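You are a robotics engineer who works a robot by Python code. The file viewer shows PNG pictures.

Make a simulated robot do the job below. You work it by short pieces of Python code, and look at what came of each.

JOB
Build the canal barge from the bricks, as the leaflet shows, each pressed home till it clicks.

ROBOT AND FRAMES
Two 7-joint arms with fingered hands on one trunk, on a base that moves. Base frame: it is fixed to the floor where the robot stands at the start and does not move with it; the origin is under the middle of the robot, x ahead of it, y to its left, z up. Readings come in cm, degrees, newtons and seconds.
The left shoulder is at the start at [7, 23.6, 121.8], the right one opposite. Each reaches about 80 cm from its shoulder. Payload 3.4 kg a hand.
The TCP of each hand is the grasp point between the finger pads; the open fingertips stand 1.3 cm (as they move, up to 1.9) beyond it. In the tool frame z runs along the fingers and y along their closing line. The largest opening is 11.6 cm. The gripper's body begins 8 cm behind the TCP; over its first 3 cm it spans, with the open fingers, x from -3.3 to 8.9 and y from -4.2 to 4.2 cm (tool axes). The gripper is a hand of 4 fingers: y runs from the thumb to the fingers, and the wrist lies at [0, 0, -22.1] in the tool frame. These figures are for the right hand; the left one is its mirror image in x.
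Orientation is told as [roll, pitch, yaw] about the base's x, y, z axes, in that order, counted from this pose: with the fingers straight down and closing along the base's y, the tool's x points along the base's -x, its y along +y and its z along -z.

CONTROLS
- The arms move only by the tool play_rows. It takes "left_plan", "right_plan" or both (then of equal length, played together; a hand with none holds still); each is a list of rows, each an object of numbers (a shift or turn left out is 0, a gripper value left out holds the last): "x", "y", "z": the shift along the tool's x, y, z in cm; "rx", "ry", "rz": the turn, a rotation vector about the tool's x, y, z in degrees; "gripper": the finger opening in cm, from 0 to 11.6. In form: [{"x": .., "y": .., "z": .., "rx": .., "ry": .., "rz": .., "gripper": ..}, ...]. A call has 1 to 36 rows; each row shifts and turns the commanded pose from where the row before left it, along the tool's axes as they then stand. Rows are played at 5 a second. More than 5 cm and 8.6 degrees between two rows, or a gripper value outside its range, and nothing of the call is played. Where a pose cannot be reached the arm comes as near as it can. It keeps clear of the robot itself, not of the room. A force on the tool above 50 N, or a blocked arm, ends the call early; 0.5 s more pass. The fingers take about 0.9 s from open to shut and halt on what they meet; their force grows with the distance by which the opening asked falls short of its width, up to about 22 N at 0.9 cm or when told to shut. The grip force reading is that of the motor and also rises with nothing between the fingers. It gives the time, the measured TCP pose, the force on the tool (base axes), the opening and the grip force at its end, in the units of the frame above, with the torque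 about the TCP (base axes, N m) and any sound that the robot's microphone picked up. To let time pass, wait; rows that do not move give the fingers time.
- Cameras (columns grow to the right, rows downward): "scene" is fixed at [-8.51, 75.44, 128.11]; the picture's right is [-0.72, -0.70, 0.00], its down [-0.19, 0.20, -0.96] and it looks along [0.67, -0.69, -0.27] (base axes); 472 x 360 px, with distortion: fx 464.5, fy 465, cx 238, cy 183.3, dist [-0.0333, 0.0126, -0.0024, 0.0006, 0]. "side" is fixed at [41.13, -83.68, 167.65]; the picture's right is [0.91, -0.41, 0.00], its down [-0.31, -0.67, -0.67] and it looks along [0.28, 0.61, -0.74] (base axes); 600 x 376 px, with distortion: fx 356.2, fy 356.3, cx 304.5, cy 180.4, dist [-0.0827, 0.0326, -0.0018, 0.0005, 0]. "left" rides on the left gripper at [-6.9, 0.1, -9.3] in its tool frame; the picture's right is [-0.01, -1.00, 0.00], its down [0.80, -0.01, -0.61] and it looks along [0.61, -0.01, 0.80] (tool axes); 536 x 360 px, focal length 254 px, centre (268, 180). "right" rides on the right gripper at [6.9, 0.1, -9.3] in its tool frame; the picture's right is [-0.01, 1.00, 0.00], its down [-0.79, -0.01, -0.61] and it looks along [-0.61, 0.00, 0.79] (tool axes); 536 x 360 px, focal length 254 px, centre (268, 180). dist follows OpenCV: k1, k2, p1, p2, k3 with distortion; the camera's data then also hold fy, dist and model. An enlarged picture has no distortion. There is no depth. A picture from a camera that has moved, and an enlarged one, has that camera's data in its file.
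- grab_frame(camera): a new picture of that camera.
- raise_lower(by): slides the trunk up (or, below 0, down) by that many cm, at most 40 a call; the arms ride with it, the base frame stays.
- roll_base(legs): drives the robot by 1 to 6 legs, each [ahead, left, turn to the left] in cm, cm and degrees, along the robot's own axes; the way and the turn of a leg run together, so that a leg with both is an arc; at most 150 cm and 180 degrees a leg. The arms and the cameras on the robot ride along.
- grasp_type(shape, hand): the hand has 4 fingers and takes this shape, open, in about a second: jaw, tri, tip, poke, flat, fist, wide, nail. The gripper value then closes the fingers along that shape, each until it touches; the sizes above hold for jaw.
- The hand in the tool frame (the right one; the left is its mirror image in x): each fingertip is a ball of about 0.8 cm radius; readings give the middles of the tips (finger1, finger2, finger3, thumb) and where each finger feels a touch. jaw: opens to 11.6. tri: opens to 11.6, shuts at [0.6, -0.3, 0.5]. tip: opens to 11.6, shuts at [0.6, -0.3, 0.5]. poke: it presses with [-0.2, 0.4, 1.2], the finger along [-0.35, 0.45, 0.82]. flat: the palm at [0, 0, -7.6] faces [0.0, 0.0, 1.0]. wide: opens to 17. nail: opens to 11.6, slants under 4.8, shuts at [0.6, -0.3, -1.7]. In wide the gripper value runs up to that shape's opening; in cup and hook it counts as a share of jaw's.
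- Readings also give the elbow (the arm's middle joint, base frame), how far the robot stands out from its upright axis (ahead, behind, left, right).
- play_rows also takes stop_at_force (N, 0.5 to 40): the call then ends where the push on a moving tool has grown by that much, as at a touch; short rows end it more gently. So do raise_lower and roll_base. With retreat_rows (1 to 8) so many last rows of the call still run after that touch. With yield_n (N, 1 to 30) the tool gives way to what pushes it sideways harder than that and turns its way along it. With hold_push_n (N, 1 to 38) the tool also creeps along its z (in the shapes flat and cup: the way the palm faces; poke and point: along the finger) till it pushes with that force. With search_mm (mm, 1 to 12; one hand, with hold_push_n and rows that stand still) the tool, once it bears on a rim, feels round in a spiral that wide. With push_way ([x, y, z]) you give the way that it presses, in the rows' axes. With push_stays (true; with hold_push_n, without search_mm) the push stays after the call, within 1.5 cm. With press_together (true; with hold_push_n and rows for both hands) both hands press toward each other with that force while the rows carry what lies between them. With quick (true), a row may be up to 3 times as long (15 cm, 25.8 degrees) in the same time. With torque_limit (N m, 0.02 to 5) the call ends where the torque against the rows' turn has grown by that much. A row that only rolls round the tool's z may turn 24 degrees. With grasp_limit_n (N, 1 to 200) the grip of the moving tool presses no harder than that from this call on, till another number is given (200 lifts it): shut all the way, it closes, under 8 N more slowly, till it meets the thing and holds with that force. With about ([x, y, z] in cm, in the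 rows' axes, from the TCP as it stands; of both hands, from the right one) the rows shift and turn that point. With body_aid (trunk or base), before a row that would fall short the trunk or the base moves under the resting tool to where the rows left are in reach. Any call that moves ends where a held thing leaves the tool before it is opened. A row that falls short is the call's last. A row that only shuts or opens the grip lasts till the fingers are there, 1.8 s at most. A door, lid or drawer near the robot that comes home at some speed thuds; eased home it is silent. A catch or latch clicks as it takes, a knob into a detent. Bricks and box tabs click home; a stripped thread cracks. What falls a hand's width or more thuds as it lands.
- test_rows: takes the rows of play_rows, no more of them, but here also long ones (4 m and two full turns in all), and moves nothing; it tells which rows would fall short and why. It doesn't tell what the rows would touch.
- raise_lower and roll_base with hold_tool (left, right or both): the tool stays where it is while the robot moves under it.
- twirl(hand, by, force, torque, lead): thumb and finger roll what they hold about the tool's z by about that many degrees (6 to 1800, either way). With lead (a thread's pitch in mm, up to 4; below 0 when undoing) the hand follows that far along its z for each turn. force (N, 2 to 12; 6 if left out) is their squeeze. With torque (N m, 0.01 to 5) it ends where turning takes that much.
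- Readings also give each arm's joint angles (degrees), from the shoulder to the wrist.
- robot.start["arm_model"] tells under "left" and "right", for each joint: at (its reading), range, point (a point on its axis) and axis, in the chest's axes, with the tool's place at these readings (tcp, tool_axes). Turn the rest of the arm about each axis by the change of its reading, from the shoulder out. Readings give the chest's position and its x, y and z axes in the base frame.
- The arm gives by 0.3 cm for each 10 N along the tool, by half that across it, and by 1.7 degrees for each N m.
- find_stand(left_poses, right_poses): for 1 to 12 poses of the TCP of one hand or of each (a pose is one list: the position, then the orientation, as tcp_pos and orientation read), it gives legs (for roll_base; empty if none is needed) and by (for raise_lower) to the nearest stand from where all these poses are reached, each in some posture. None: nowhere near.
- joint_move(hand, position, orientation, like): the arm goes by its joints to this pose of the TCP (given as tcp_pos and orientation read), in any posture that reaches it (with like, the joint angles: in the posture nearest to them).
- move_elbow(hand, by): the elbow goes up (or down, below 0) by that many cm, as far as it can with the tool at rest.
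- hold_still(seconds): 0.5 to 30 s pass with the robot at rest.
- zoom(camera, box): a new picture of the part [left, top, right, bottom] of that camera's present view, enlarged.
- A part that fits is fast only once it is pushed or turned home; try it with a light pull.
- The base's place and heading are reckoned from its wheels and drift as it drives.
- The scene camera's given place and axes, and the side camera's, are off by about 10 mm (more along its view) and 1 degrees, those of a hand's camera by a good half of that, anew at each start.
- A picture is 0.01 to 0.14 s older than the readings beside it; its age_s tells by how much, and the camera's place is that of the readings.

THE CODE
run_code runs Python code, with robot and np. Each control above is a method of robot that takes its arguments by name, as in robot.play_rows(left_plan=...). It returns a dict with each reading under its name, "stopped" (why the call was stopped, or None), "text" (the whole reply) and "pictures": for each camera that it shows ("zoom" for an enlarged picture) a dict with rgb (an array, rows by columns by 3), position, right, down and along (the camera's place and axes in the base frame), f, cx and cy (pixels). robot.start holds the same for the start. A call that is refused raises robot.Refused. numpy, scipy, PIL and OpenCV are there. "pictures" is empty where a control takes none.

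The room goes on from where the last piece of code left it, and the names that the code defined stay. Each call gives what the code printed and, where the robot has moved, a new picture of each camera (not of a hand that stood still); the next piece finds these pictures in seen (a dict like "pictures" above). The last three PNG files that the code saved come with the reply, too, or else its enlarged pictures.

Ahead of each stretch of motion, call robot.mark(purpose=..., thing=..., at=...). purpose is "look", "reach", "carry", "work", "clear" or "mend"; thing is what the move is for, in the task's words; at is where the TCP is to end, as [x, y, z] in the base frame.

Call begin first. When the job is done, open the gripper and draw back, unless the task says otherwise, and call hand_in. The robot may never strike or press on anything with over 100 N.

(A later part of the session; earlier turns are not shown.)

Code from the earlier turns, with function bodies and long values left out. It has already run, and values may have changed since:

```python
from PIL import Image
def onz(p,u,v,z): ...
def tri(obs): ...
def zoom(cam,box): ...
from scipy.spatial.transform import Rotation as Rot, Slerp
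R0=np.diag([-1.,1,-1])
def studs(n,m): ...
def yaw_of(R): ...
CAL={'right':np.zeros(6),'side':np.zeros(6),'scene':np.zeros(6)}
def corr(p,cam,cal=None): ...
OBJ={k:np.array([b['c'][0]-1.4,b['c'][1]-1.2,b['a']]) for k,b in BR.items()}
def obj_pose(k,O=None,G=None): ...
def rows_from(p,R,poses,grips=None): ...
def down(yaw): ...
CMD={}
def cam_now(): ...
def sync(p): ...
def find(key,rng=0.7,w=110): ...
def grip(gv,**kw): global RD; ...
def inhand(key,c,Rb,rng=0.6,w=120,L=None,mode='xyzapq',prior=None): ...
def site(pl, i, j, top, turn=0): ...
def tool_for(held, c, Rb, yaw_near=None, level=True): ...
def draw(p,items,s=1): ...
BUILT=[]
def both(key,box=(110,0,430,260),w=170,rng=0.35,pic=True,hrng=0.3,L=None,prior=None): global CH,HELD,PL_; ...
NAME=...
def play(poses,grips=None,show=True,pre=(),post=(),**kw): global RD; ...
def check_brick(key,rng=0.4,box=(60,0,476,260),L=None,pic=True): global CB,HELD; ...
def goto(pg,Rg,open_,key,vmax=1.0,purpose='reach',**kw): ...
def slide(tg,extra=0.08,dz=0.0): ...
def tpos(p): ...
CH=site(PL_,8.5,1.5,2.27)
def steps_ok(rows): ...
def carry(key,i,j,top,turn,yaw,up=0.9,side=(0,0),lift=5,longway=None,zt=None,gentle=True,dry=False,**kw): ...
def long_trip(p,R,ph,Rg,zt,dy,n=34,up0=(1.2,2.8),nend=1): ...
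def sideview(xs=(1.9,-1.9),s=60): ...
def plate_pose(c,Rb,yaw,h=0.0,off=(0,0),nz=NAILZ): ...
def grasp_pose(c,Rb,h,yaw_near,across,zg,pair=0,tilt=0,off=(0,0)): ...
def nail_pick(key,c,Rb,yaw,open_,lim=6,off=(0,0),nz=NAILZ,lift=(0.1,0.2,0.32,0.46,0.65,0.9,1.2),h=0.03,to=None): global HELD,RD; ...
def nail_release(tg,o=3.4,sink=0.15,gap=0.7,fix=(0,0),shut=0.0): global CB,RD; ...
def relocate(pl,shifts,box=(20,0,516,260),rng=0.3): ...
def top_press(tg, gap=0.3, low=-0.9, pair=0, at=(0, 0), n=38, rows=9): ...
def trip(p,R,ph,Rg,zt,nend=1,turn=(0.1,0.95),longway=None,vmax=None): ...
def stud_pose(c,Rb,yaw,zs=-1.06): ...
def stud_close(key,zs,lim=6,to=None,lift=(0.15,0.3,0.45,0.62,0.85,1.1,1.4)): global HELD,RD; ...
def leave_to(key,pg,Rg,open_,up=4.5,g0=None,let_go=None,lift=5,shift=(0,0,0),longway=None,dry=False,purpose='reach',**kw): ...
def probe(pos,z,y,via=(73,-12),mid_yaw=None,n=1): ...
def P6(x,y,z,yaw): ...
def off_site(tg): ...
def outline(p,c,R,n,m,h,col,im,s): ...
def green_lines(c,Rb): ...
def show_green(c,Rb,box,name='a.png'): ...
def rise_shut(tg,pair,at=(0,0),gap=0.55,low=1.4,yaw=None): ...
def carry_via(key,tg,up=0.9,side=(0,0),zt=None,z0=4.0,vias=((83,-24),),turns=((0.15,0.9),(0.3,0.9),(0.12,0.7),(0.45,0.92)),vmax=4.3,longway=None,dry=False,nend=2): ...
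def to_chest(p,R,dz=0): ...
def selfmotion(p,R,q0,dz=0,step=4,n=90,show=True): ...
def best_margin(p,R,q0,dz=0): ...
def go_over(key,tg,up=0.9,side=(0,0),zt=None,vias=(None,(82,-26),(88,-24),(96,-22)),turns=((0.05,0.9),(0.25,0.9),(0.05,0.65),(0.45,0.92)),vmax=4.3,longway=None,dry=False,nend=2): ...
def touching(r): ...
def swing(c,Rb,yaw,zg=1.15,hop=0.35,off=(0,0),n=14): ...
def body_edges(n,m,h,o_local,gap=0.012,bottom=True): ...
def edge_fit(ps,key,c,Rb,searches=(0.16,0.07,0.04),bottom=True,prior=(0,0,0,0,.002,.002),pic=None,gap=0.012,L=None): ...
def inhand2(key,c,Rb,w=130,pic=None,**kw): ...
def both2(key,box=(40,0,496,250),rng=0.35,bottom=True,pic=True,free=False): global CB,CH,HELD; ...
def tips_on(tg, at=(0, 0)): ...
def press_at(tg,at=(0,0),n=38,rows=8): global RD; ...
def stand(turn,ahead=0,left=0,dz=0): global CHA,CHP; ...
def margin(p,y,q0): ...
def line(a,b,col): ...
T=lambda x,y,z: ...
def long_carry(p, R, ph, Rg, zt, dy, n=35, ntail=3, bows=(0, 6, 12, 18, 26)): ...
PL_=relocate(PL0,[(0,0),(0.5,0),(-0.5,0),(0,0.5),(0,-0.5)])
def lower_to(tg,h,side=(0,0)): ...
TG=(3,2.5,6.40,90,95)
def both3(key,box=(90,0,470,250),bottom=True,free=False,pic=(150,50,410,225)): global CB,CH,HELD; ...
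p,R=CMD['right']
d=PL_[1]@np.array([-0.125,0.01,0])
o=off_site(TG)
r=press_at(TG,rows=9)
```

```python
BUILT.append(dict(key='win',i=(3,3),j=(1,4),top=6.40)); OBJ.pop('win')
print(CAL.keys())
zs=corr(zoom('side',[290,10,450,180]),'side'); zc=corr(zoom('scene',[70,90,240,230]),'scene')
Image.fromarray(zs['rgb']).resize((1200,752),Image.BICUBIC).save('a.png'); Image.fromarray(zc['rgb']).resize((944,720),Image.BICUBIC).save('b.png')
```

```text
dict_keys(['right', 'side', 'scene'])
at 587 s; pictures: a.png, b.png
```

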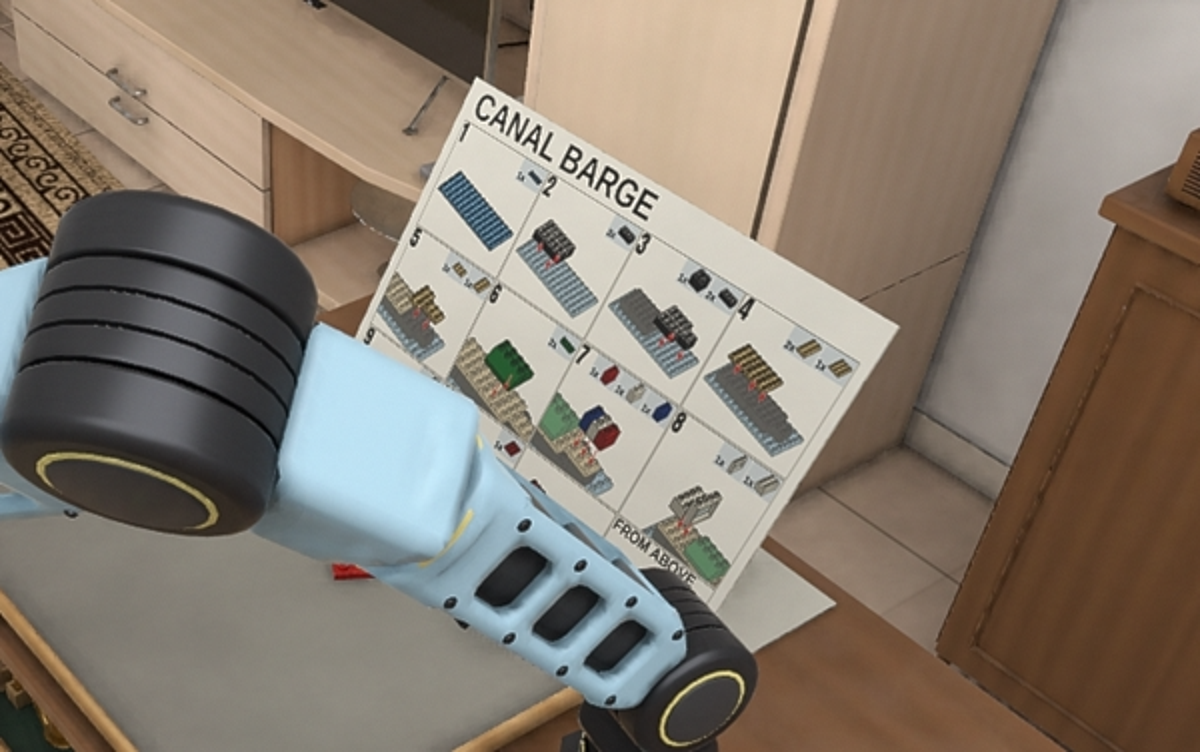

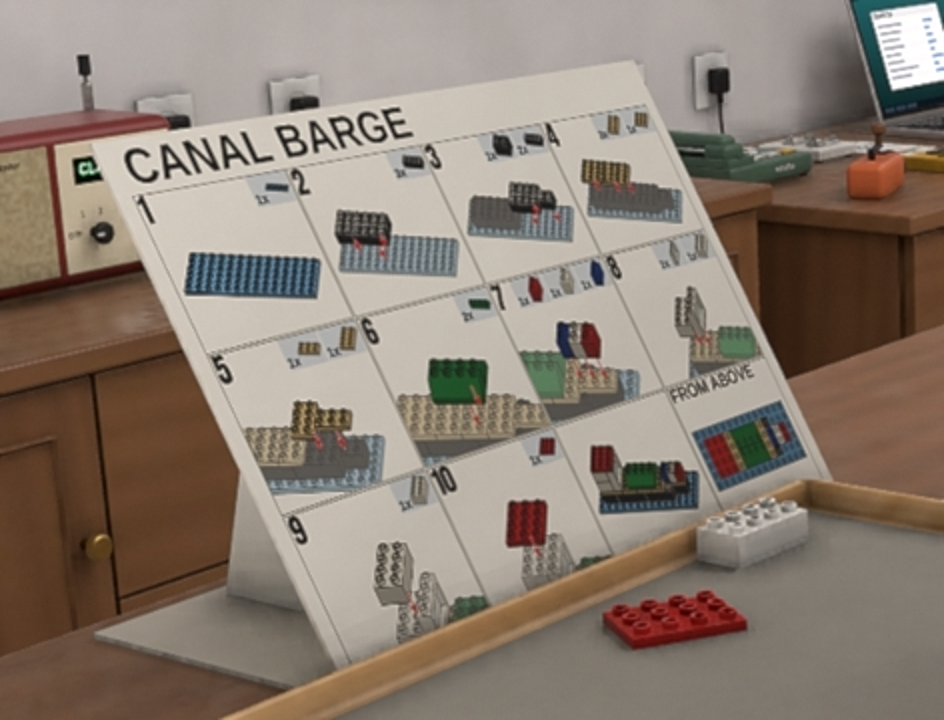

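```python
TL,e1=tri([(zs,476/2,77/2),(zc,92/2,141/2)]); TR,e2=tri([(zs,899/2,326/2),(zc,633/2,60/2)]); BRc=onz(zs,657/2,705/2,86.1)
print(TL,tpos(TL),e1,TR,tpos(TR),e2,BRc,tpos(BRc))
nL=np.cross(TR-TL,BRc-TR); nL/=np.linalg.norm(nL); nL*=-np.sign(nL[0]); print(nL)
def leaf_clear(p,R,gap):
    pts=[(x,y,z) for x in (-3.3,8.9) for y in (-4.2,4.2) for z in (-8,-11)]+[(9.5,0,-9.3),(10,0,-13),(5,0,-22),(-5,0,-22)]
    pts+=[(sx*2.8,sy*(gap/2+dy),z) for sx in (-1,1) for sy in (-1,1) for dy,z in ((1.7,1.3),(3.6,-3.5))]
    d=[(p+R@np.array(q)-TR)@nL for q in pts]; k=int(np.argmin(d)); return round(d[k],1),pts[k]
c,Rb=obj_pose('w2')
for yaw in (10,190):
    for tilt in (0,-10,10):
        pg,Rg=grasp_pose(c,Rb,1.92,yaw,'l',1.15,1,tilt,(0,0)); print(yaw,tilt,pg,leaf_clear(pg,Rg,7.4))
print(tpos(c))
Image.fromarray(zoom('scene',[185,178,235,216])['rgb']).resize((944,720),Image.BICUBIC).save('a.png')
```

```text
[101.75  19.49 112.3 ] [103.58   2.06] [np.float64(0.274711161270684), np.float64(0.27471116127071493)] [109.97 -21.89 112.62] [104.71 -40.1 ] [np.float64(0.29249980505843015), np.float64(0.2924998050584432)] [ 96.31 -24.04  86.1 ] [ 90.88 -39.93]
[-0.87 -0.17  0.46]
10 0 [ 92.08 -11.97  88.07] (np.float64(-0.6), (-2.8, 5.4, 1.3))
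10 -10 [ 91.97 -11.99  88.39] (np.float64(-0.3), (-2.8, 5.4, 1.3))
10 10 [ 92.14 -11.96  87.73] (np.float64(-0.8), (-2.8, 5.4, 1.3))
190 0 [ 88.34 -12.61  88.07] (np.float64(1.6), (8.9, -4.2, -8))
190 -10 [ 88.45 -12.59  88.39] (np.float64(-0.3), (9.5, 0, -9.3))
190 10 [ 88.28 -12.62  87.73] (np.float64(2.7), (2.8, -5.4, 1.3))
[ 86.85 -27.31]
at 587 s; pictures: a.png
```

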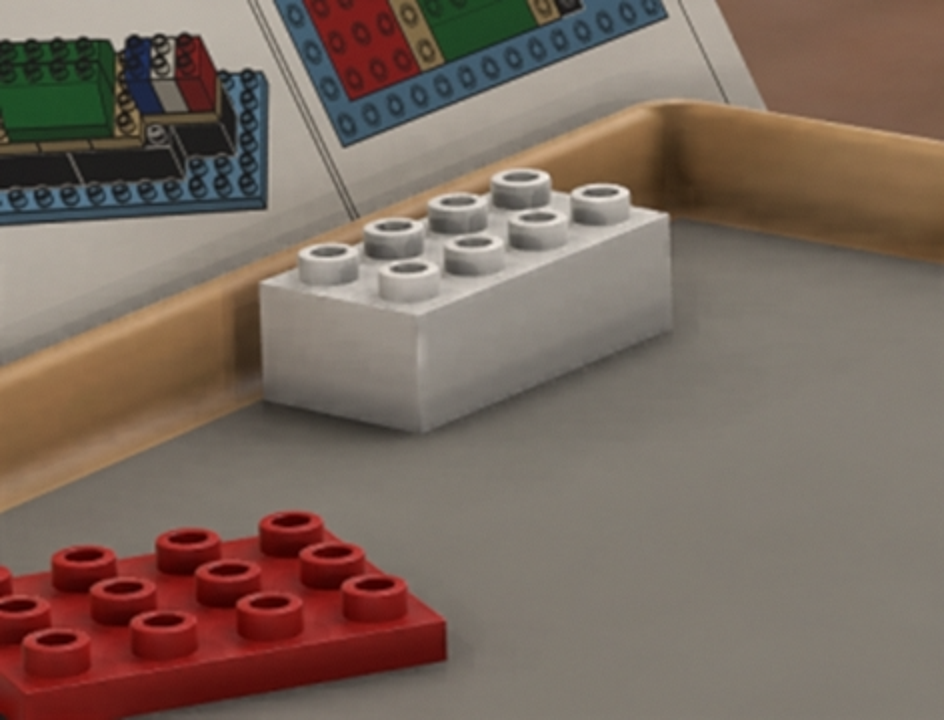

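```python
KEY='w2'; TG=(1.5,2.5,6.40,90,95)
c,Rb=obj_pose('w2'); pg,Rg=grasp_pose(c,Rb,1.92,190,'l',1.32,1,3,(0,-0.1)); print(pg,leaf_clear(pg,Rg,7.4),Rb[:,1])
P=leave_to('w2',pg,Rg,7.5,up=3.8,g0=0.0,lift=4.5,dry=True)
for p,R in P[::2]: print(np.round(p,1),round(yaw_of(R@R0.T),1),leaf_clear(p,R,7.5)[0])
assert min(leaf_clear(p,R,7.5)[0] for p,R in P)>3
r=leave_to('w2',pg,Rg,7.5,up=3.8,g0=0.0,lift=4.5)
c,Rb,ps=find('w2')
Image.fromarray(draw(corr(zoom('right',[110,0,450,228]),'right'),[(c,Rb,studs(4,2),(255,0,0))],1.6)).save('a.png')
Image.fromarray(zoom('scene',[150,115,260,199])['rgb']).resize((944,720),Image.BICUBIC).save('b.png')
```

```text
[ 88.22 -12.63  88.14] (np.float64(2.4), (8.9, -4.2, -8)) [0.99 0.17 0.  ]
turn (0.1, 0.95) bump 0 rows 20
[ 77.6 -44.7  93.4] 94.2 17.4
[ 77.7 -44.3  95.3] 95.0 18.2
[ 78.9 -40.9  96.7] 102.1 17.5
[ 80.4 -36.2  97. ] 115.7 15.0
[ 82.  -31.4  96.9] 130.7 12.7
[ 83.6 -26.7  96.5] 145.7 10.7
[ 85.1 -22.   96. ] 160.7 8.8
[ 86.6 -17.4  95. ] 175.6 7.1
[ 87.8 -13.9  93.6] -173.8 5.3
[ 88.2 -12.7  92.2] -170.2 4.3
turn (0.1, 0.95) bump 0 rows 20
time_s: 591.7 | right_tcp_pos: [88.48, -12.4, 92.09] | right_orientation: [-0.5, 2.9, -170.0] | right_contact_force: [0.3, -0.7, 0.1] | right_wrist_torque: [0.0, -0.02, -0.06] | right_finger_gap: 7.66 | right_grip_force: 0.1 | right_fingertips: [[1.96, 4.54, 0.47], [-1.91, 4.5, 0.52], [-1.93, -4.6, 0.5], [1.94, -4.51, 0.46]] | right_joint angles: [28.1, 101.1, -52.3, 92.5, -82.9, 64.3, -43.7] | right joints allow a turn about the tool's z of: [220.0, -120.0]
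   reading - command [0.26 0.23 0.15] [0.47 0.18 0.26]
w2 studs 8 at [ 90.22 -12.31  88.73] yaw -80.2 vs map [ 0.01 -0.02  0.03] 0.04 res 0.001
at 592 s; pictures: scene, right, side, a.png, b.png
```

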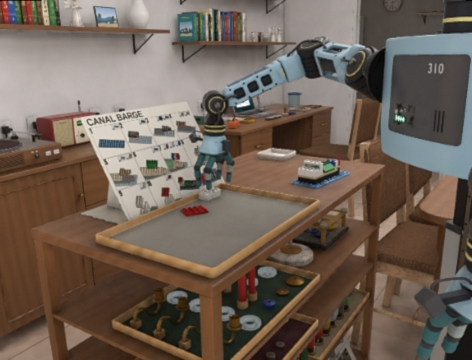

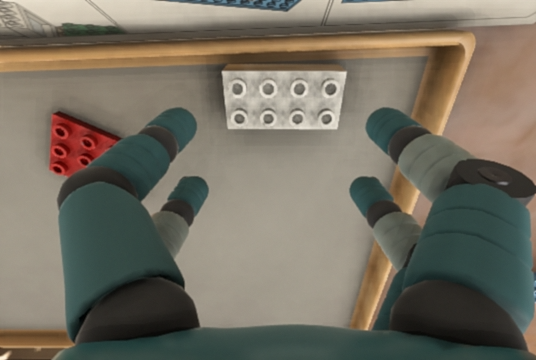

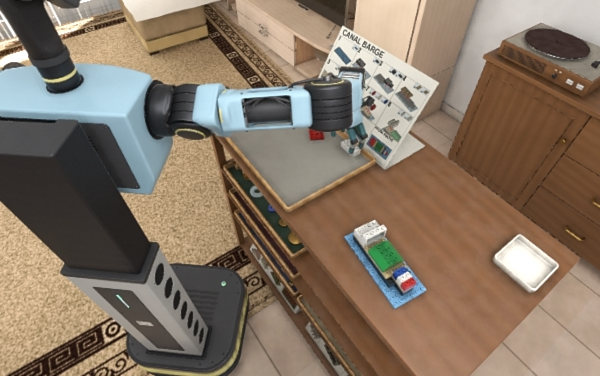

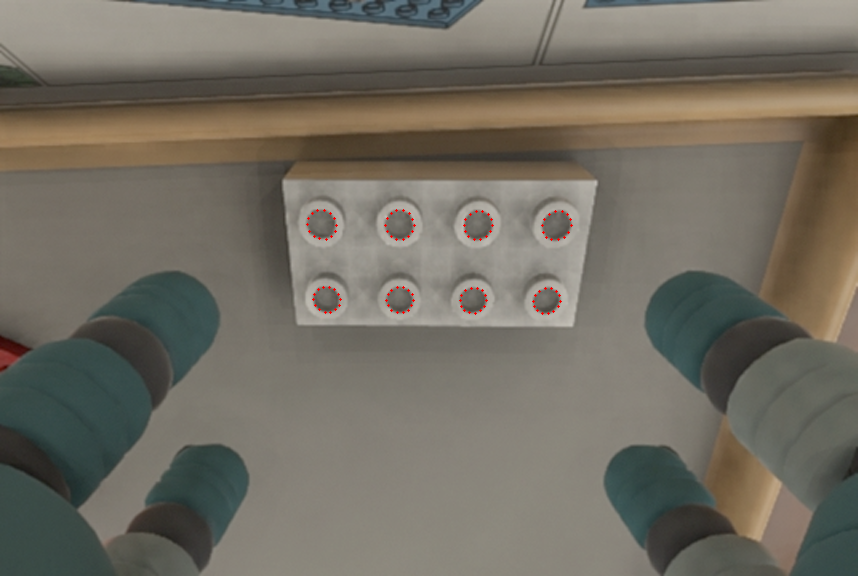

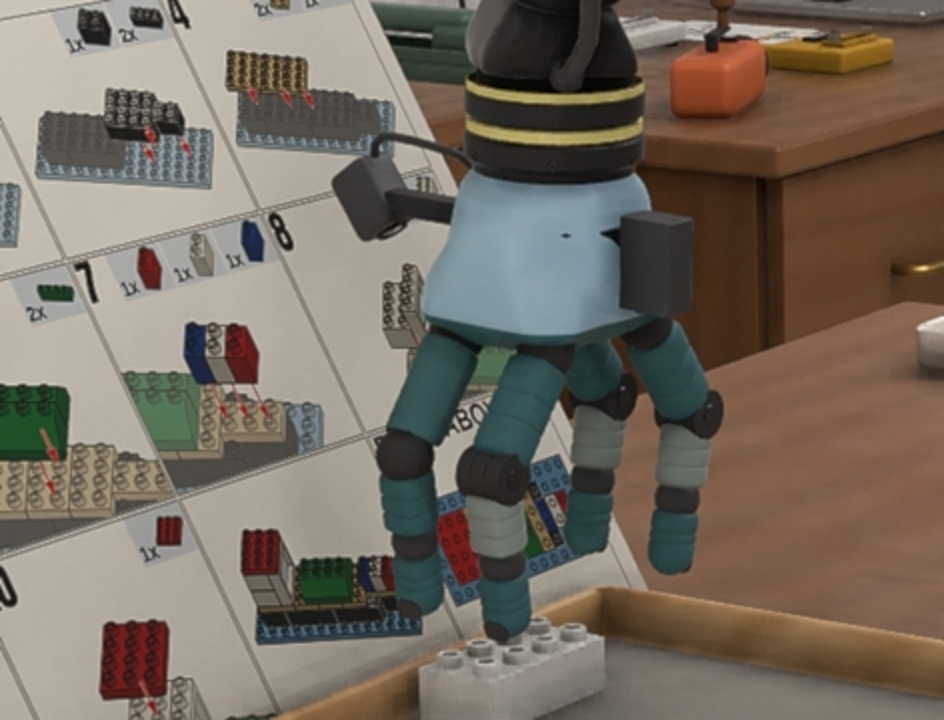

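```python
pg,Rg=grasp_pose(c,Rb,1.92,190,'l',1.3,1,3,(0,-0.05))
r=goto(pg,Rg,7.5,'w2')
assert r['stopped'] is None and np.linalg.norm(r['right_contact_force'])<3 and not touching(r)
r=grip(5.2)
t,R=sync(cam_now()); HELD,ps=inhand('w2',c,Rb)
P=carry_via('w2',TG,up=0.7,side=(-0.7,0),z0=7,zt=97,nend=2,vias=(None,(86,-28),(90,-30)),turns=((0.15,0.85),(0.1,0.7),(0.3,0.9)),dry=True)
for p,R in P[::-1][::-1]:
    cw=p+R@HELD[0]; l=PL_[1].T@(cw-PL_[0]); print(np.round(p,1),round(yaw_of(R@R0.T),1),leaf_clear(p,R,6.5)[0],'i',round(l[0]/1.6+6.5,2),'j',round(l[1]/1.6+2.5,2),'foot',round(l[2]-2.28,2))
Image.fromarray(zoom('right',[110,0,450,228])['rgb']).save('a.png')
```

```text
time_s: 593.4 | right_tcp_pos: [88.39, -12.61, 88.12] | right_orientation: [0.3, 3.0, -170.0] | right_contact_force: [0.3, 0.0, 0.6] | right_wrist_torque: [0.02, 0.0, 0.0] | right_finger_gap: 7.66 | right_grip_force: 0.0 | right_fingertips: [[1.96, 4.54, 0.47], [-1.91, 4.5, 0.52], [-1.93, -4.6, 0.5], [1.94, -4.51, 0.46]] | right_joint angles: [25.9, 96.8, -54.3, 89.6, -86.1, 60.6, -43.0] | right joints allow a turn about the tool's z of: [210.0, -120.0]
   reading - command [ 0.11  0.03 -0.03] [-0.3  -0.05  0.18]
time_s: 594.7 | right_tcp_pos: [88.39, -12.61, 88.11] | right_orientation: [0.3, 3.0, -170.0] | right_contact_force: [0.3, -0.1, -0.6] | right_mean force: [0.09, 0.13, 0.11] | right_wrist_torque: [-0.02, 0.0, 0.01] | right_finger_gap: 5.21 | right_grip_force: 3.2 | right_fingertips: [[1.91, 3.69, 0.51], [-1.9, 2.45, 0.32], [-1.88, -2.48, 0.38], [1.88, -3.79, 0.49]] | right_touch: [[1.93, 3.03, 0.51], -, -, [1.94, -3.17, 0.52]] | right_joint angles: [25.9, 96.8, -54.3, 89.6, -86.1, 60.5, -43.0] | right joints allow a turn about the tool's z of: [210.0, -120.0]
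held: studs 8 res 0.0015 in tool [ 1.92 -0.05 -0.59] lean [ -0.46   0.37 -80.2 ] world [ 90.24 -12.4   88.84]
via None turn (0.15, 0.85) rows 26 slope toward [ 1. -0.  0.]
[ 88.4 -12.8  88.5] -170.2 2.4 i -17.67 j 11.84 foot -0.0
[ 88.4 -12.8  89.4] -170.2 2.8 i -17.67 j 11.84 foot 0.85
[ 88.4 -12.8  89.5] -170.2 2.9 i -17.66 j 11.84 foot 1.01
[ 88.4 -12.9  90. ] -170.2 3.1 i -17.61 j 11.81 foot 1.47
[ 88.2 -13.2  90.7] -170.2 3.6 i -17.41 j 11.72 foot 2.18
[ 88.  -13.9  91.5] -170.3 4.3 i -16.98 j 11.51 foot 2.98
[ 87.5 -15.   92.3] -171.9 5.1 i -16.27 j 11.2 foot 3.77
[ 87.  -16.5  93. ] -175.4 6.0 i -15.31 j 10.78 foot 4.51
[ 86.3 -18.2  93.7] 179.4 6.9 i -14.18 j 10.3 foot 5.15
[ 85.7 -19.9  94.2] 172.4 7.8 i -13.0 j 9.8 foot 5.66
[ 85.  -21.6  94.6] 164.8 8.6 i -11.8 j 9.27 foot 6.1
[ 84.4 -23.4  95. ] 157.3 9.3 i -10.6 j 8.71 foot 6.46
[ 83.7 -25.1  95.3] 149.7 10.1 i -9.4 j 8.13 foot 6.78
[ 83.  -26.9  95.6] 142.1 10.9 i -8.21 j 7.54 foot 7.04
[ 82.3 -28.7  95.8] 134.5 11.8 i -7.03 j 6.92 foot 7.27
[ 81.7 -30.4  96. ] 127.0 12.8 i -5.86 j 6.29 foot 7.46
[ 81.  -32.2  96.1] 119.4 13.8 i -4.71 j 5.65 foot 7.61
[ 80.3 -34.   96.2] 111.8 15.0 i -3.57 j 5.0 foot 7.71
[ 79.6 -35.8  96.3] 104.8 16.1 i -2.45 j 4.36 foot 7.76
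[ 79.  -37.5  96.3] 99.6 17.0 i -1.36 j 3.74 foot 7.73
[ 78.3 -39.2  96.1] 96.2 17.6 i -0.37 j 3.21 foot 7.58
[ 77.8 -40.5  95.8] 94.5 18.0 i 0.42 j 2.81 foot 7.25
[ 77.5 -41.3  95.1] 94.4 18.1 i 0.92 j 2.57 foot 6.62
[ 77.4 -41.5  94.4] 94.4 17.9 i 1.05 j 2.5 foot 5.87
[ 77.4 -41.5  93.9] 94.4 17.7 i 1.06 j 2.5 foot 5.39
[ 77.4 -41.5  93.8] 94.4 17.6 i 1.06 j 2.5 foot 5.23
at 595 s; pictures: scene, right, side, a.png
```

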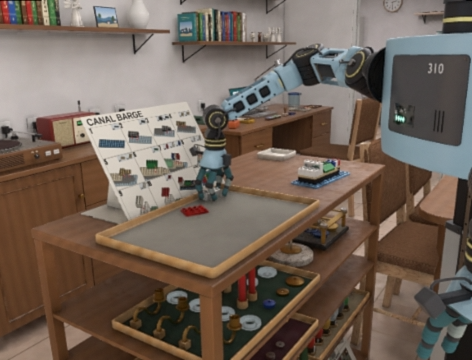

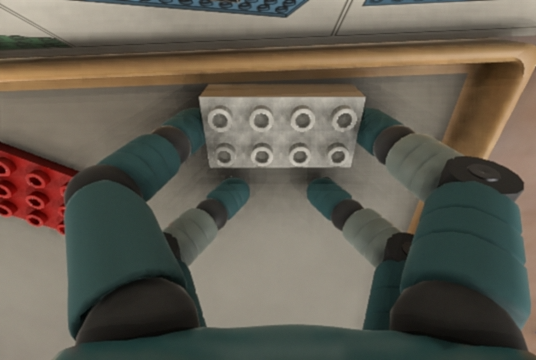

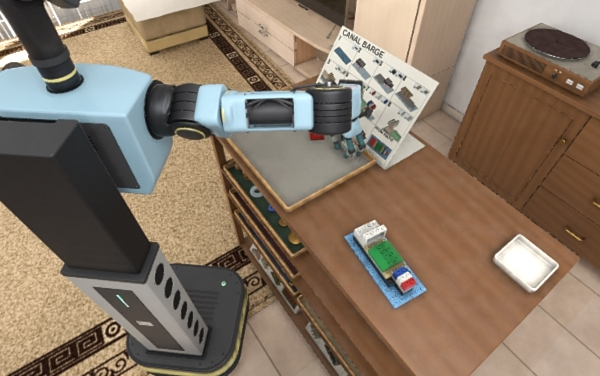

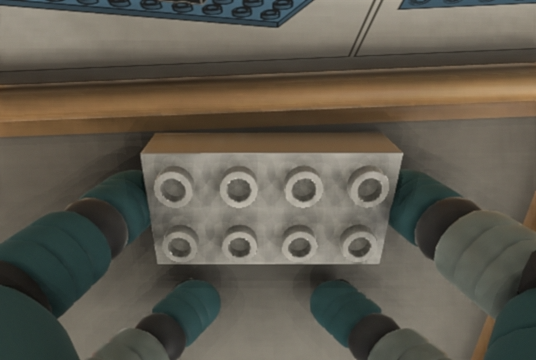

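```python
r=carry_via('w2',TG,up=0.7,side=(-0.7,0),z0=7,zt=97,nend=2,vias=(None,(86,-28),(90,-30)),turns=((0.15,0.85),(0.1,0.7),(0.3,0.9)))
both('w2',box=(140,0,420,190),w=130); print('off',off_site(TG))
Image.fromarray(zoom('scene',[293,145,343,183])['rgb']).resize((944,720),Image.BICUBIC).save('b.png')
```

```text
via None turn (0.15, 0.85) rows 26 slope toward [ 1. -0.  0.]
time_s: 600.6 | right_tcp_pos: [77.48, -41.4, 93.58] | right_orientation: [0.6, 3.6, 94.5] | right_contact_force: [-1.5, 0.1, -0.3] | right_wrist_torque: [-0.01, 0.03, -0.02] | right_finger_gap: 5.39 | right_grip_force: 2.2 | right_fingertips: [[1.89, 3.81, 0.51], [-1.86, 2.75, 0.48], [-1.92, -2.86, 0.41], [1.88, -3.79, 0.49]] | right_touch: [[1.89, 3.18, 0.56], -, -, [1.88, -3.21, 0.51]] | right_joint angles: [31.8, 140.4, -97.5, 109.1, -53.9, 38.9, 6.6] | right joints allow a turn about the tool's z of: [250.0, -180.0]
   reading - command [ 0.05  0.14 -0.18] [-0.15 -0.01  0.1 ]
model: studs 4 res 0.0013 moved [ 0.1   0.09 -0.09] lean [ -0.01   0.   -85.59]
held: studs 8 res 0.0014 in tool [ 1.94  0.01 -0.59] lean [   0.67   -0.02 -175.53] world [ 77.64 -43.28  94.3 ]
brick at i,j,top 1.0280019424576103 2.451215051512228 7.419 turn [-89.94  -0.01   0.67]
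off [-0.76 -0.08  1.02]
at 601 s; pictures: scene, right, side, a.png, b.png
```

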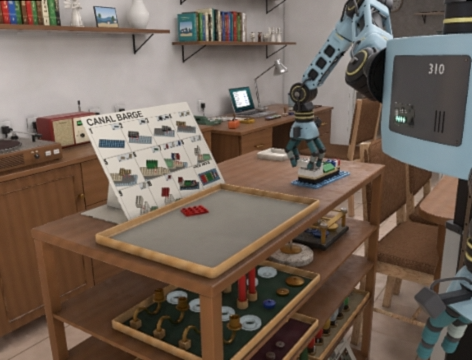

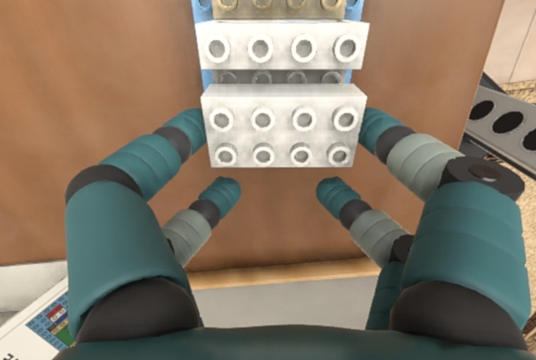

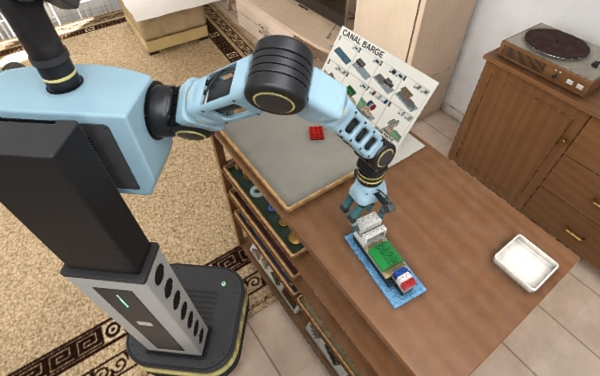

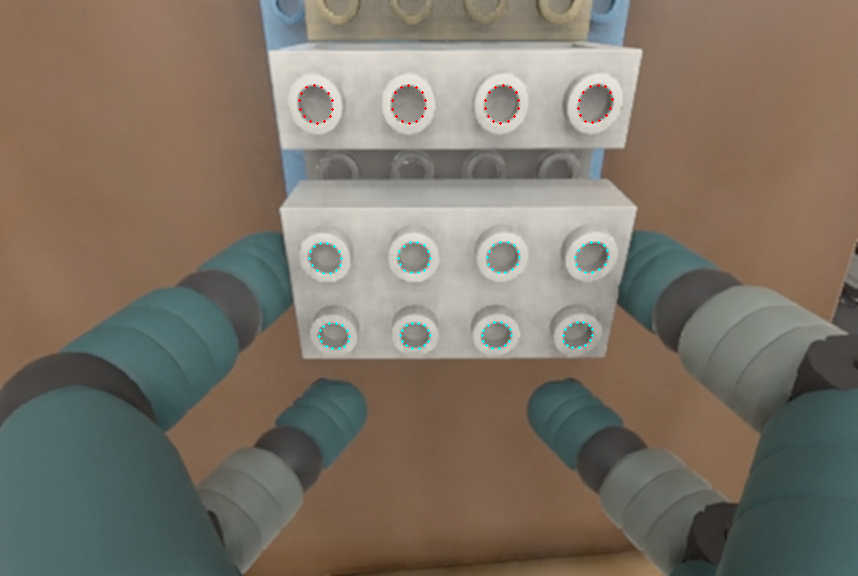

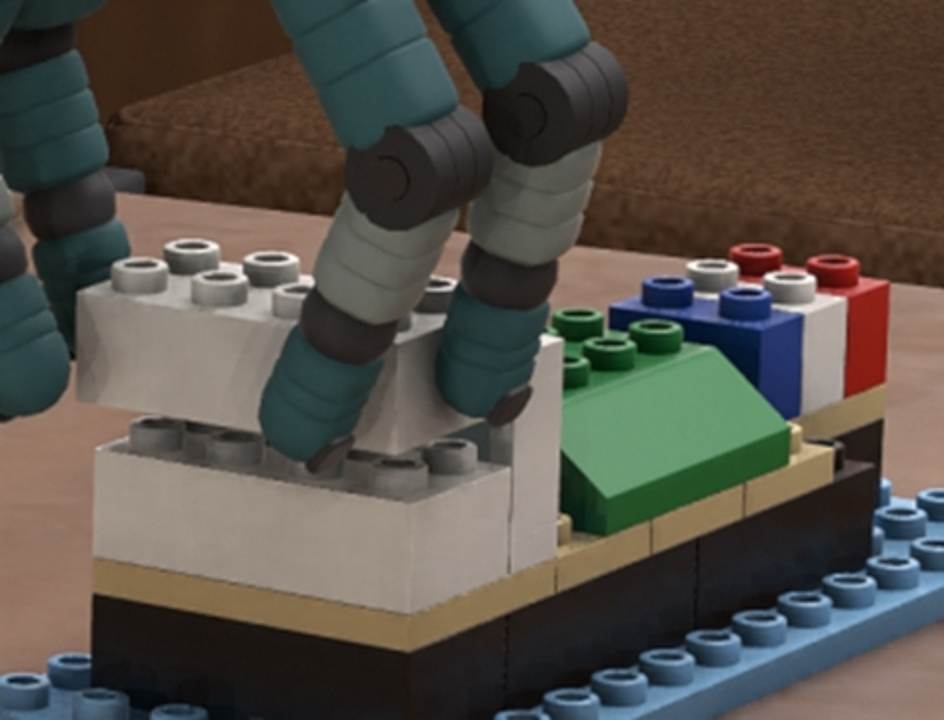

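```python
robot.mark(purpose='carry',thing=NAME['w2'],at=np.round(CMD['right'][0]+[0,-0.75,-0.7],1).tolist())
i,j,top,turn,yaw=TG; ct,Rt=site(PL_,i,j,top+0.33,turn); pt,Rt_=tool_for(HELD,ct,Rt,yaw); p,R=CMD['right']; h=p[2]-pt[2]
Rm=Slerp([0,1],Rot.from_matrix([R,Rt_]))(0.6).as_matrix()
r=play([(np.r_[p[:2]+.55*(pt-p)[:2],pt[2]+.9*h],Rm),(pt+[0,0,.7*h],Rt_),(pt+[0,0,.4*h],Rt_),(pt+[0,0,0.06],Rt_),(pt-[0,0,0.08],Rt_)])
both('w2',box=(140,0,420,190),w=130); print('off',off_site(TG))
Image.fromarray(zoom('scene',[293,145,343,183])['rgb']).resize((944,720),Image.BICUBIC).save('b.png')
```

```text
time_s: 602.3 | right_tcp_pos: [77.69, -42.04, 93.01] | right_orientation: [0.5, 2.9, 94.6] | right_contact_force: [0.3, 0.3, 3.1] | right_wrist_torque: [-0.07, 0.0, -0.01] | right_finger_gap: 5.27 | right_grip_force: 1.6 | right_fingertips: [[1.92, 3.71, 0.48], [-1.83, 2.57, 0.39], [-1.86, -2.68, 0.44], [1.88, -3.79, 0.49]] | right_touch: [[1.96, 3.17, 0.5], -, -, [1.93, -3.26, 0.5]] | right_joint angles: [33.6, 139.4, -99.5, 107.2, -53.1, 38.7, 4.4] | right joints allow a turn about the tool's z of: [250.0, -180.0]
   reading - command [0.06 0.09 0.17] [ 0.05 -0.11  0.23]
model: studs 10 res 0.0037 moved [-0.13 -0.04  0.24] lean [ -0.12  -0.01 -85.5 ]
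held: studs 8 res 0.0014 in tool [ 1.93 -0.04 -0.65] lean [  -0.03   -0.11 -175.37] world [ 77.67 -43.94  93.93]
brick at i,j,top 1.4227703647164622 2.51998262112788 6.808 turn [-89.87   0.01  -0.04]
off [-0.12  0.03  0.41]
at 602 s; pictures: scene, right, side, a.png, b.png
```

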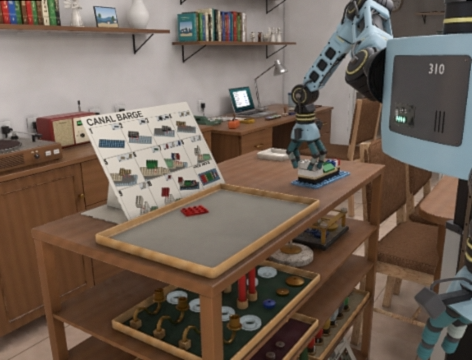

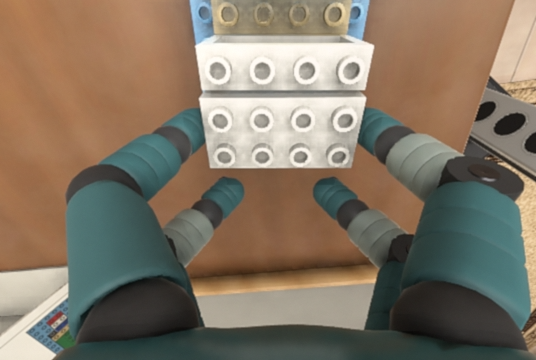

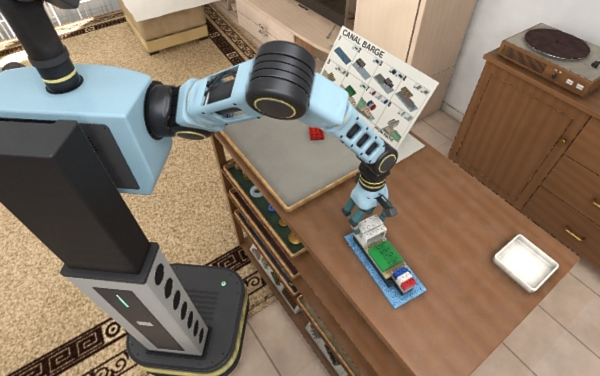

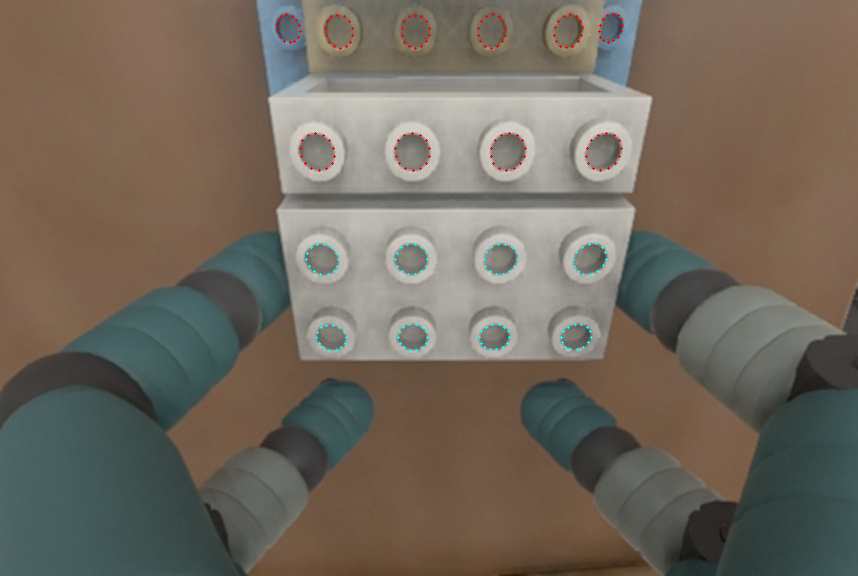

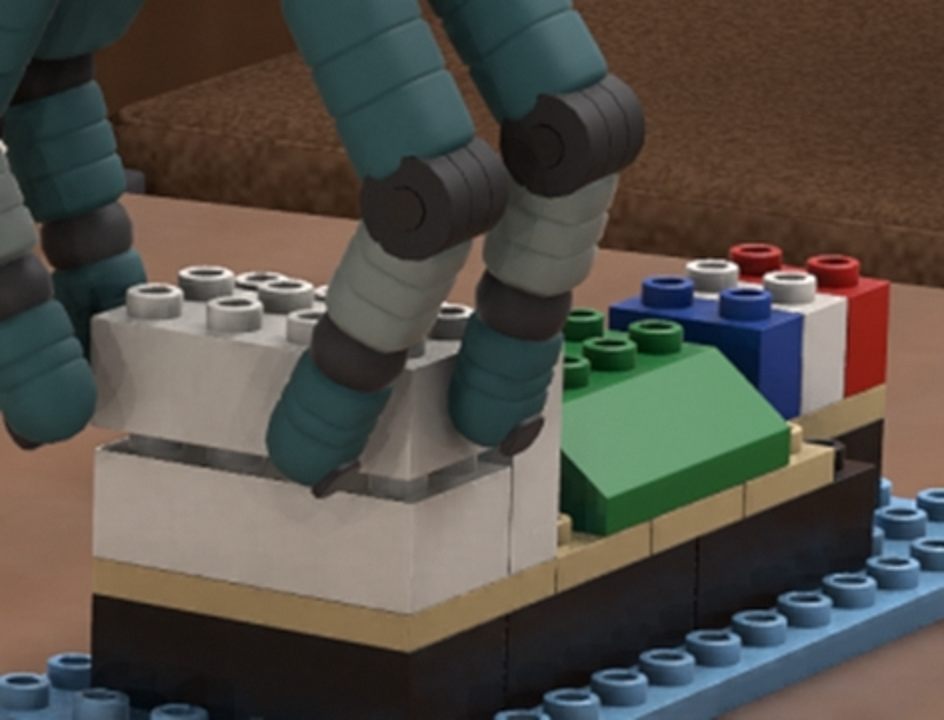

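```python
r=slide(TG,0.05,dz=0.04)
both('w2',box=(140,0,420,190),w=130); print('off',off_site(TG))
```

```text
slide [ 0.12 -0.03  0.  ]
time_s: 603.6 | right_tcp_pos: [77.54, -42.34, 92.96] | right_orientation: [0.6, 2.9, 94.6] | right_contact_force: [0.4, 1.3, 1.8] | right_wrist_torque: [-0.02, -0.02, 0.0] | right_finger_gap: 5.44 | right_grip_force: 5.5 | right_fingertips: [[1.9, 3.82, 0.54], [-1.87, 2.99, 0.41], [-1.9, -3.16, 0.33], [1.88, -3.79, 0.49]] | right_touch: [[1.95, 3.24, 0.53], -, -, [1.9, -3.21, 0.47]] | right_joint angles: [33.9, 139.4, -99.9, 106.9, -53.0, 38.8, 3.9] | right joints allow a turn about the tool's z of: [250.0, -180.0]
   reading - command [ 0.1  -0.11 -0.26] [ 0.    0.01 -0.  ]
model: studs 10 res 0.0043 moved [ 0.12 -0.24 -0.15] lean [ -0.02  -0.05 -85.44]
held: studs 8 res 0.0013 in tool [ 1.92 -0.   -0.65] lean [  -0.64   -0.11 -175.43] world [ 77.75 -44.31  93.71]
brick at i,j,top 1.5056213849942317 2.5026020222734653 6.745 turn [-89.99  -0.09  -0.69]
off [0.01 0.   0.35]
at 604 s; pictures: scene, side, a.png
```

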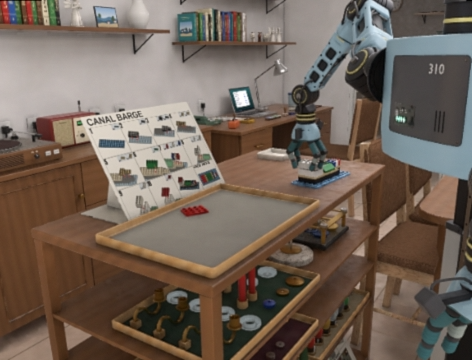

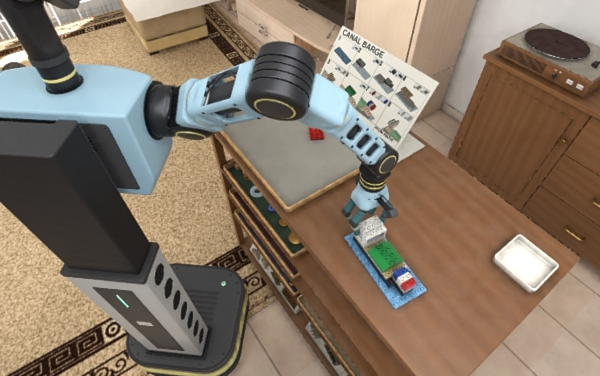

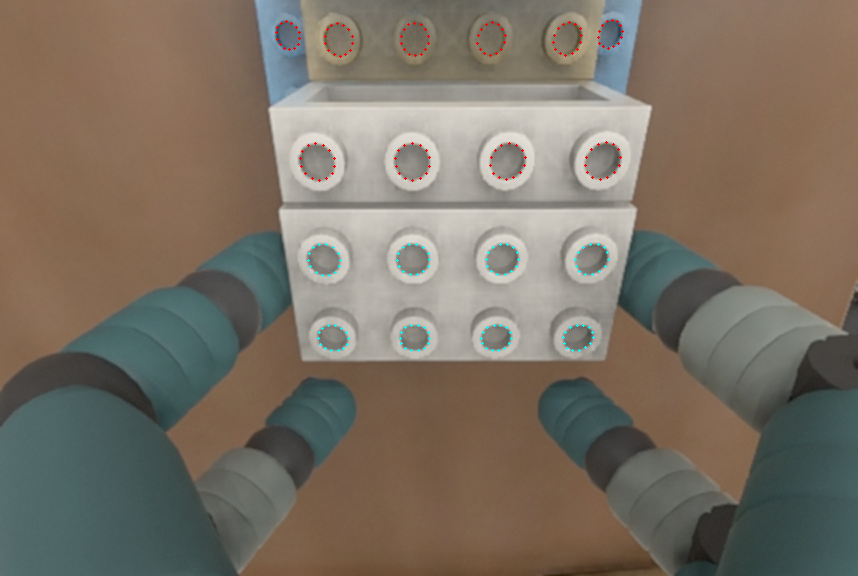

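```python
robot.mark(purpose='work',thing=NAME['w2'],at=np.round(CMD['right'][0]+[0,0,1.5],1).tolist())
CB=(CH[0].copy(),CH[1].copy())
r=grip(7.7); assert not touching(r)
check_brick('w2',box=(140,0,420,190)); print('off',off_site(TG))
t,R=CMD['right']; tr=robot.test_rows(right_plan=rows_from(t,R,[(t+[0,0,1.4],R),(t+[0,0,2.9],down(94.6))]))['text']; print(tr[:200])
if np.abs(off_site(TG)[:2]).max()<0.06 and off_site(TG)[2]<0.42 and tr.startswith('every'):
    r=rise_shut(TG,1,gap=0.5)
    if r['right_grip_force']<15: r=grip(0.0)
    both(None,box=(140,0,420,190),w=130,pic=False); print('tips',tips_on(TG))
    Image.fromarray(zoom('right',[170,30,410,191])['rgb']).resize((1072,720),Image.BICUBIC).save('b.png')
```

```text
time_s: 604.7 | right_tcp_pos: [77.54, -42.36, 92.85] | right_orientation: [0.5, 2.8, 94.6] | right_contact_force: [0.4, 0.3, -0.1] | right_mean force: [0.19, 0.42, 0.69] | right_wrist_torque: [-0.02, 0.01, -0.02] | right_finger_gap: 7.81 | right_grip_force: 0.1 | right_fingertips: [[1.89, 4.74, 0.49], [-1.85, 4.66, 0.5], [-1.93, -4.62, 0.48], [1.87, -4.77, 0.52]] | right_joint angles: [33.9, 139.3, -100.0, 106.9, -53.0, 38.8, 3.9] | right joints allow a turn about the tool's z of: [250.0, -180.0]
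model: studs 10 res 0.0048 moved [-0.01  0.12  0.01] lean [ -0.1    0.03 -85.37]
held: studs 8 res 0.0011 in tool [ 1.91 -0.02 -0.73] lean [  -0.72   -0.22 -175.36] world [ 77.74 -44.2   93.72]
brick at i,j,top 1.5062166202187441 2.5015668156399853 6.738 turn [-89.99  -0.12  -0.69]
off [0.01 0.   0.34]
every row is in reach
right fingertips at the last pose, as now bent (base frame): [[73.0, -44.6, 95.4], [72.8, -40.8, 95.4], [82.0, -40.1, 95.4], [82.4, -43.8, 95.4]]
time_s: 609.2 | right_tcp_pos: [77.53, -42.25, 95.61] | right_orientation: [-0.2, -0.2, 94.6] | right_contact_force: [0.7, 0.1, 0.3] | right_wrist_torque: [0.02, 0.0, 0.01] | right_finger_gap: 0.01 | right_grip_force: 22.4 | right_fingertips: [[1.93, 0.46, 0.42], [-1.95, 0.51, 0.44], [-1.9, -0.47, 0.39], [1.91, -0.37, 0.38]] | right_joint angles: [36.9, 144.4, -99.0, 107.2, -49.6, 43.3, -1.0] | right joints allow a turn about the tool's z of: [250.0, -180.0]
   reading - command [-0.06  0.05 -0.03] [ 0.22 -0.18  0.04]
model: studs 10 res 0.0031 moved [-0.06 -0.05 -0.07] lean [ -0.08   0.03 -85.37]
tips [ 0.01 -0.06  1.47]
at 609 s; pictures: scene, right, side, a.png, b.png
```

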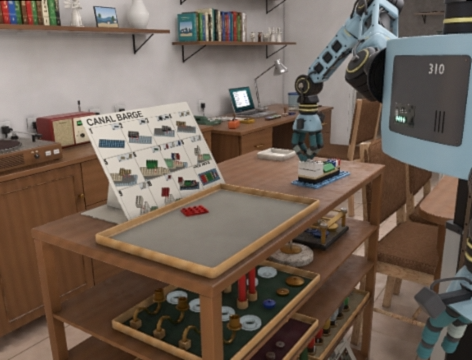

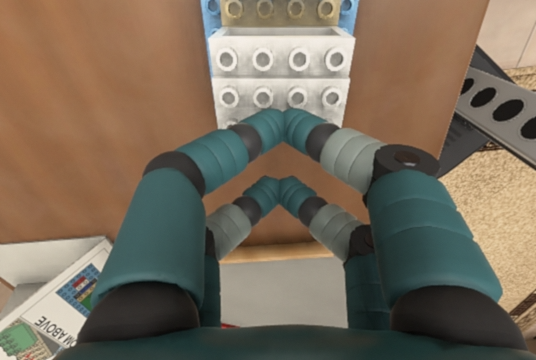

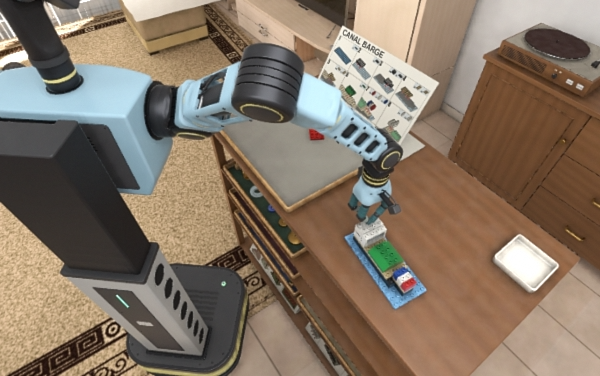

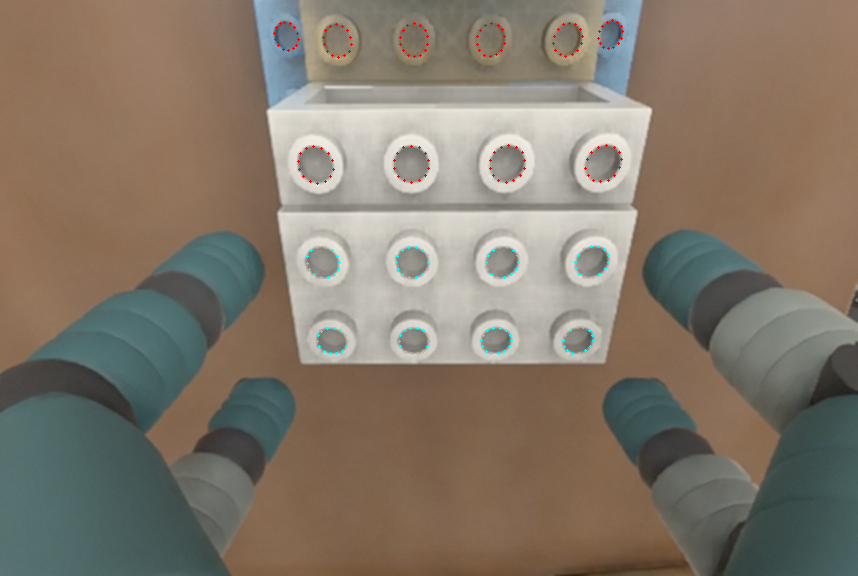

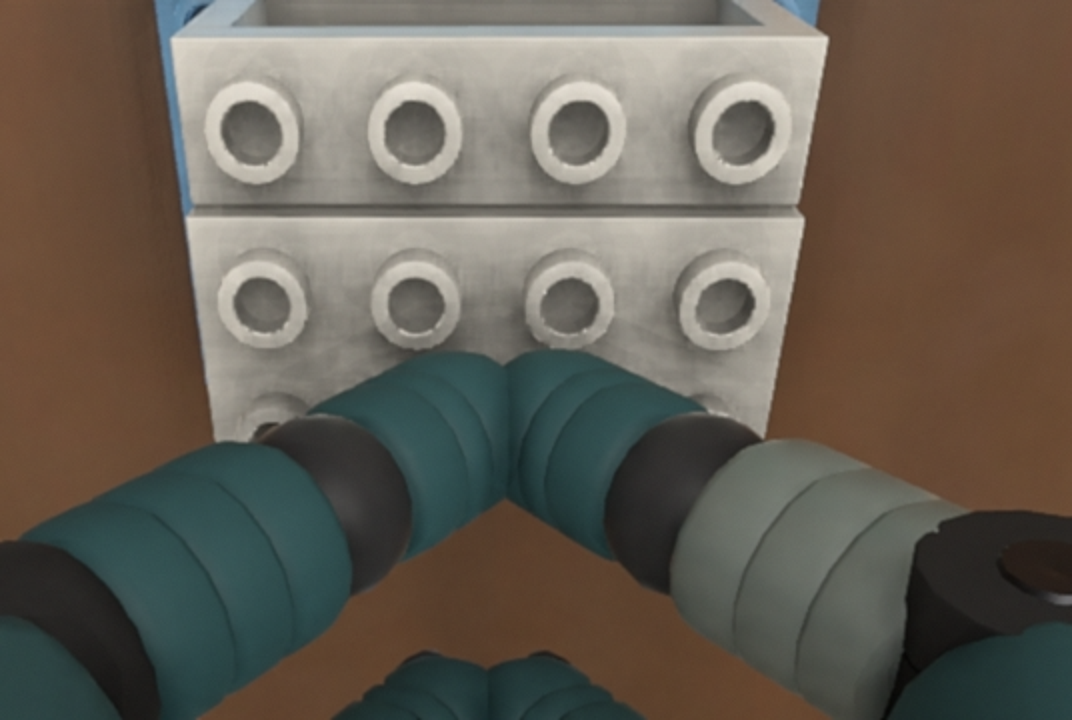

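```python
r=press_at(TG,rows=9)
check_brick('w2',box=(140,0,420,190),rng=0.5); print('off',off_site(TG),'tips',tips_on(TG))
Image.fromarray(zoom('scene',[293,145,343,183])['rgb']).resize((944,720),Image.BICUBIC).save('b.png')
```

```text
time_s: 611.5 | right_tcp_pos: [77.39, -42.26, 94.52] | right_orientation: [-0.3, 1.6, 94.3] | right_contact_force: [-4.9, 2.8, 37.1] | right_mean force: [-2.36, 0.7, 24.49] | right_wrist_torque: [-0.78, 0.06, -0.03] | right_finger_gap: 0.01 | right_grip_force: 22.0 | right_fingertips: [[1.88, 0.39, 0.27], [-1.95, 0.51, 0.44], [-1.9, -0.47, 0.39], [1.82, -0.49, 0.39]] | right_joint angles: [35.5, 141.2, -99.8, 106.0, -50.8, 41.0, 0.8] | right joints allow a turn about the tool's z of: [250.0, -180.0] | heard: click
model: studs 10 res 0.0043 moved [-0.03  0.09  0.07] lean [  0.01  -0.05 -85.46]
held: studs 4 res 0.0058 in tool [ 1.91 -0.26  1.25] lean [  -0.75   -0.14 -175.37] world [ 77.66 -44.16  93.38]
brick at i,j,top 1.5112470325956053 2.4998594757977615 6.399 turn [-89.91  -0.15  -0.79]
off [ 0.02 -0.   -0.  ] tips [-0.02 -0.26  0.45]
at 612 s; pictures: scene, right, side, a.png, b.png
```

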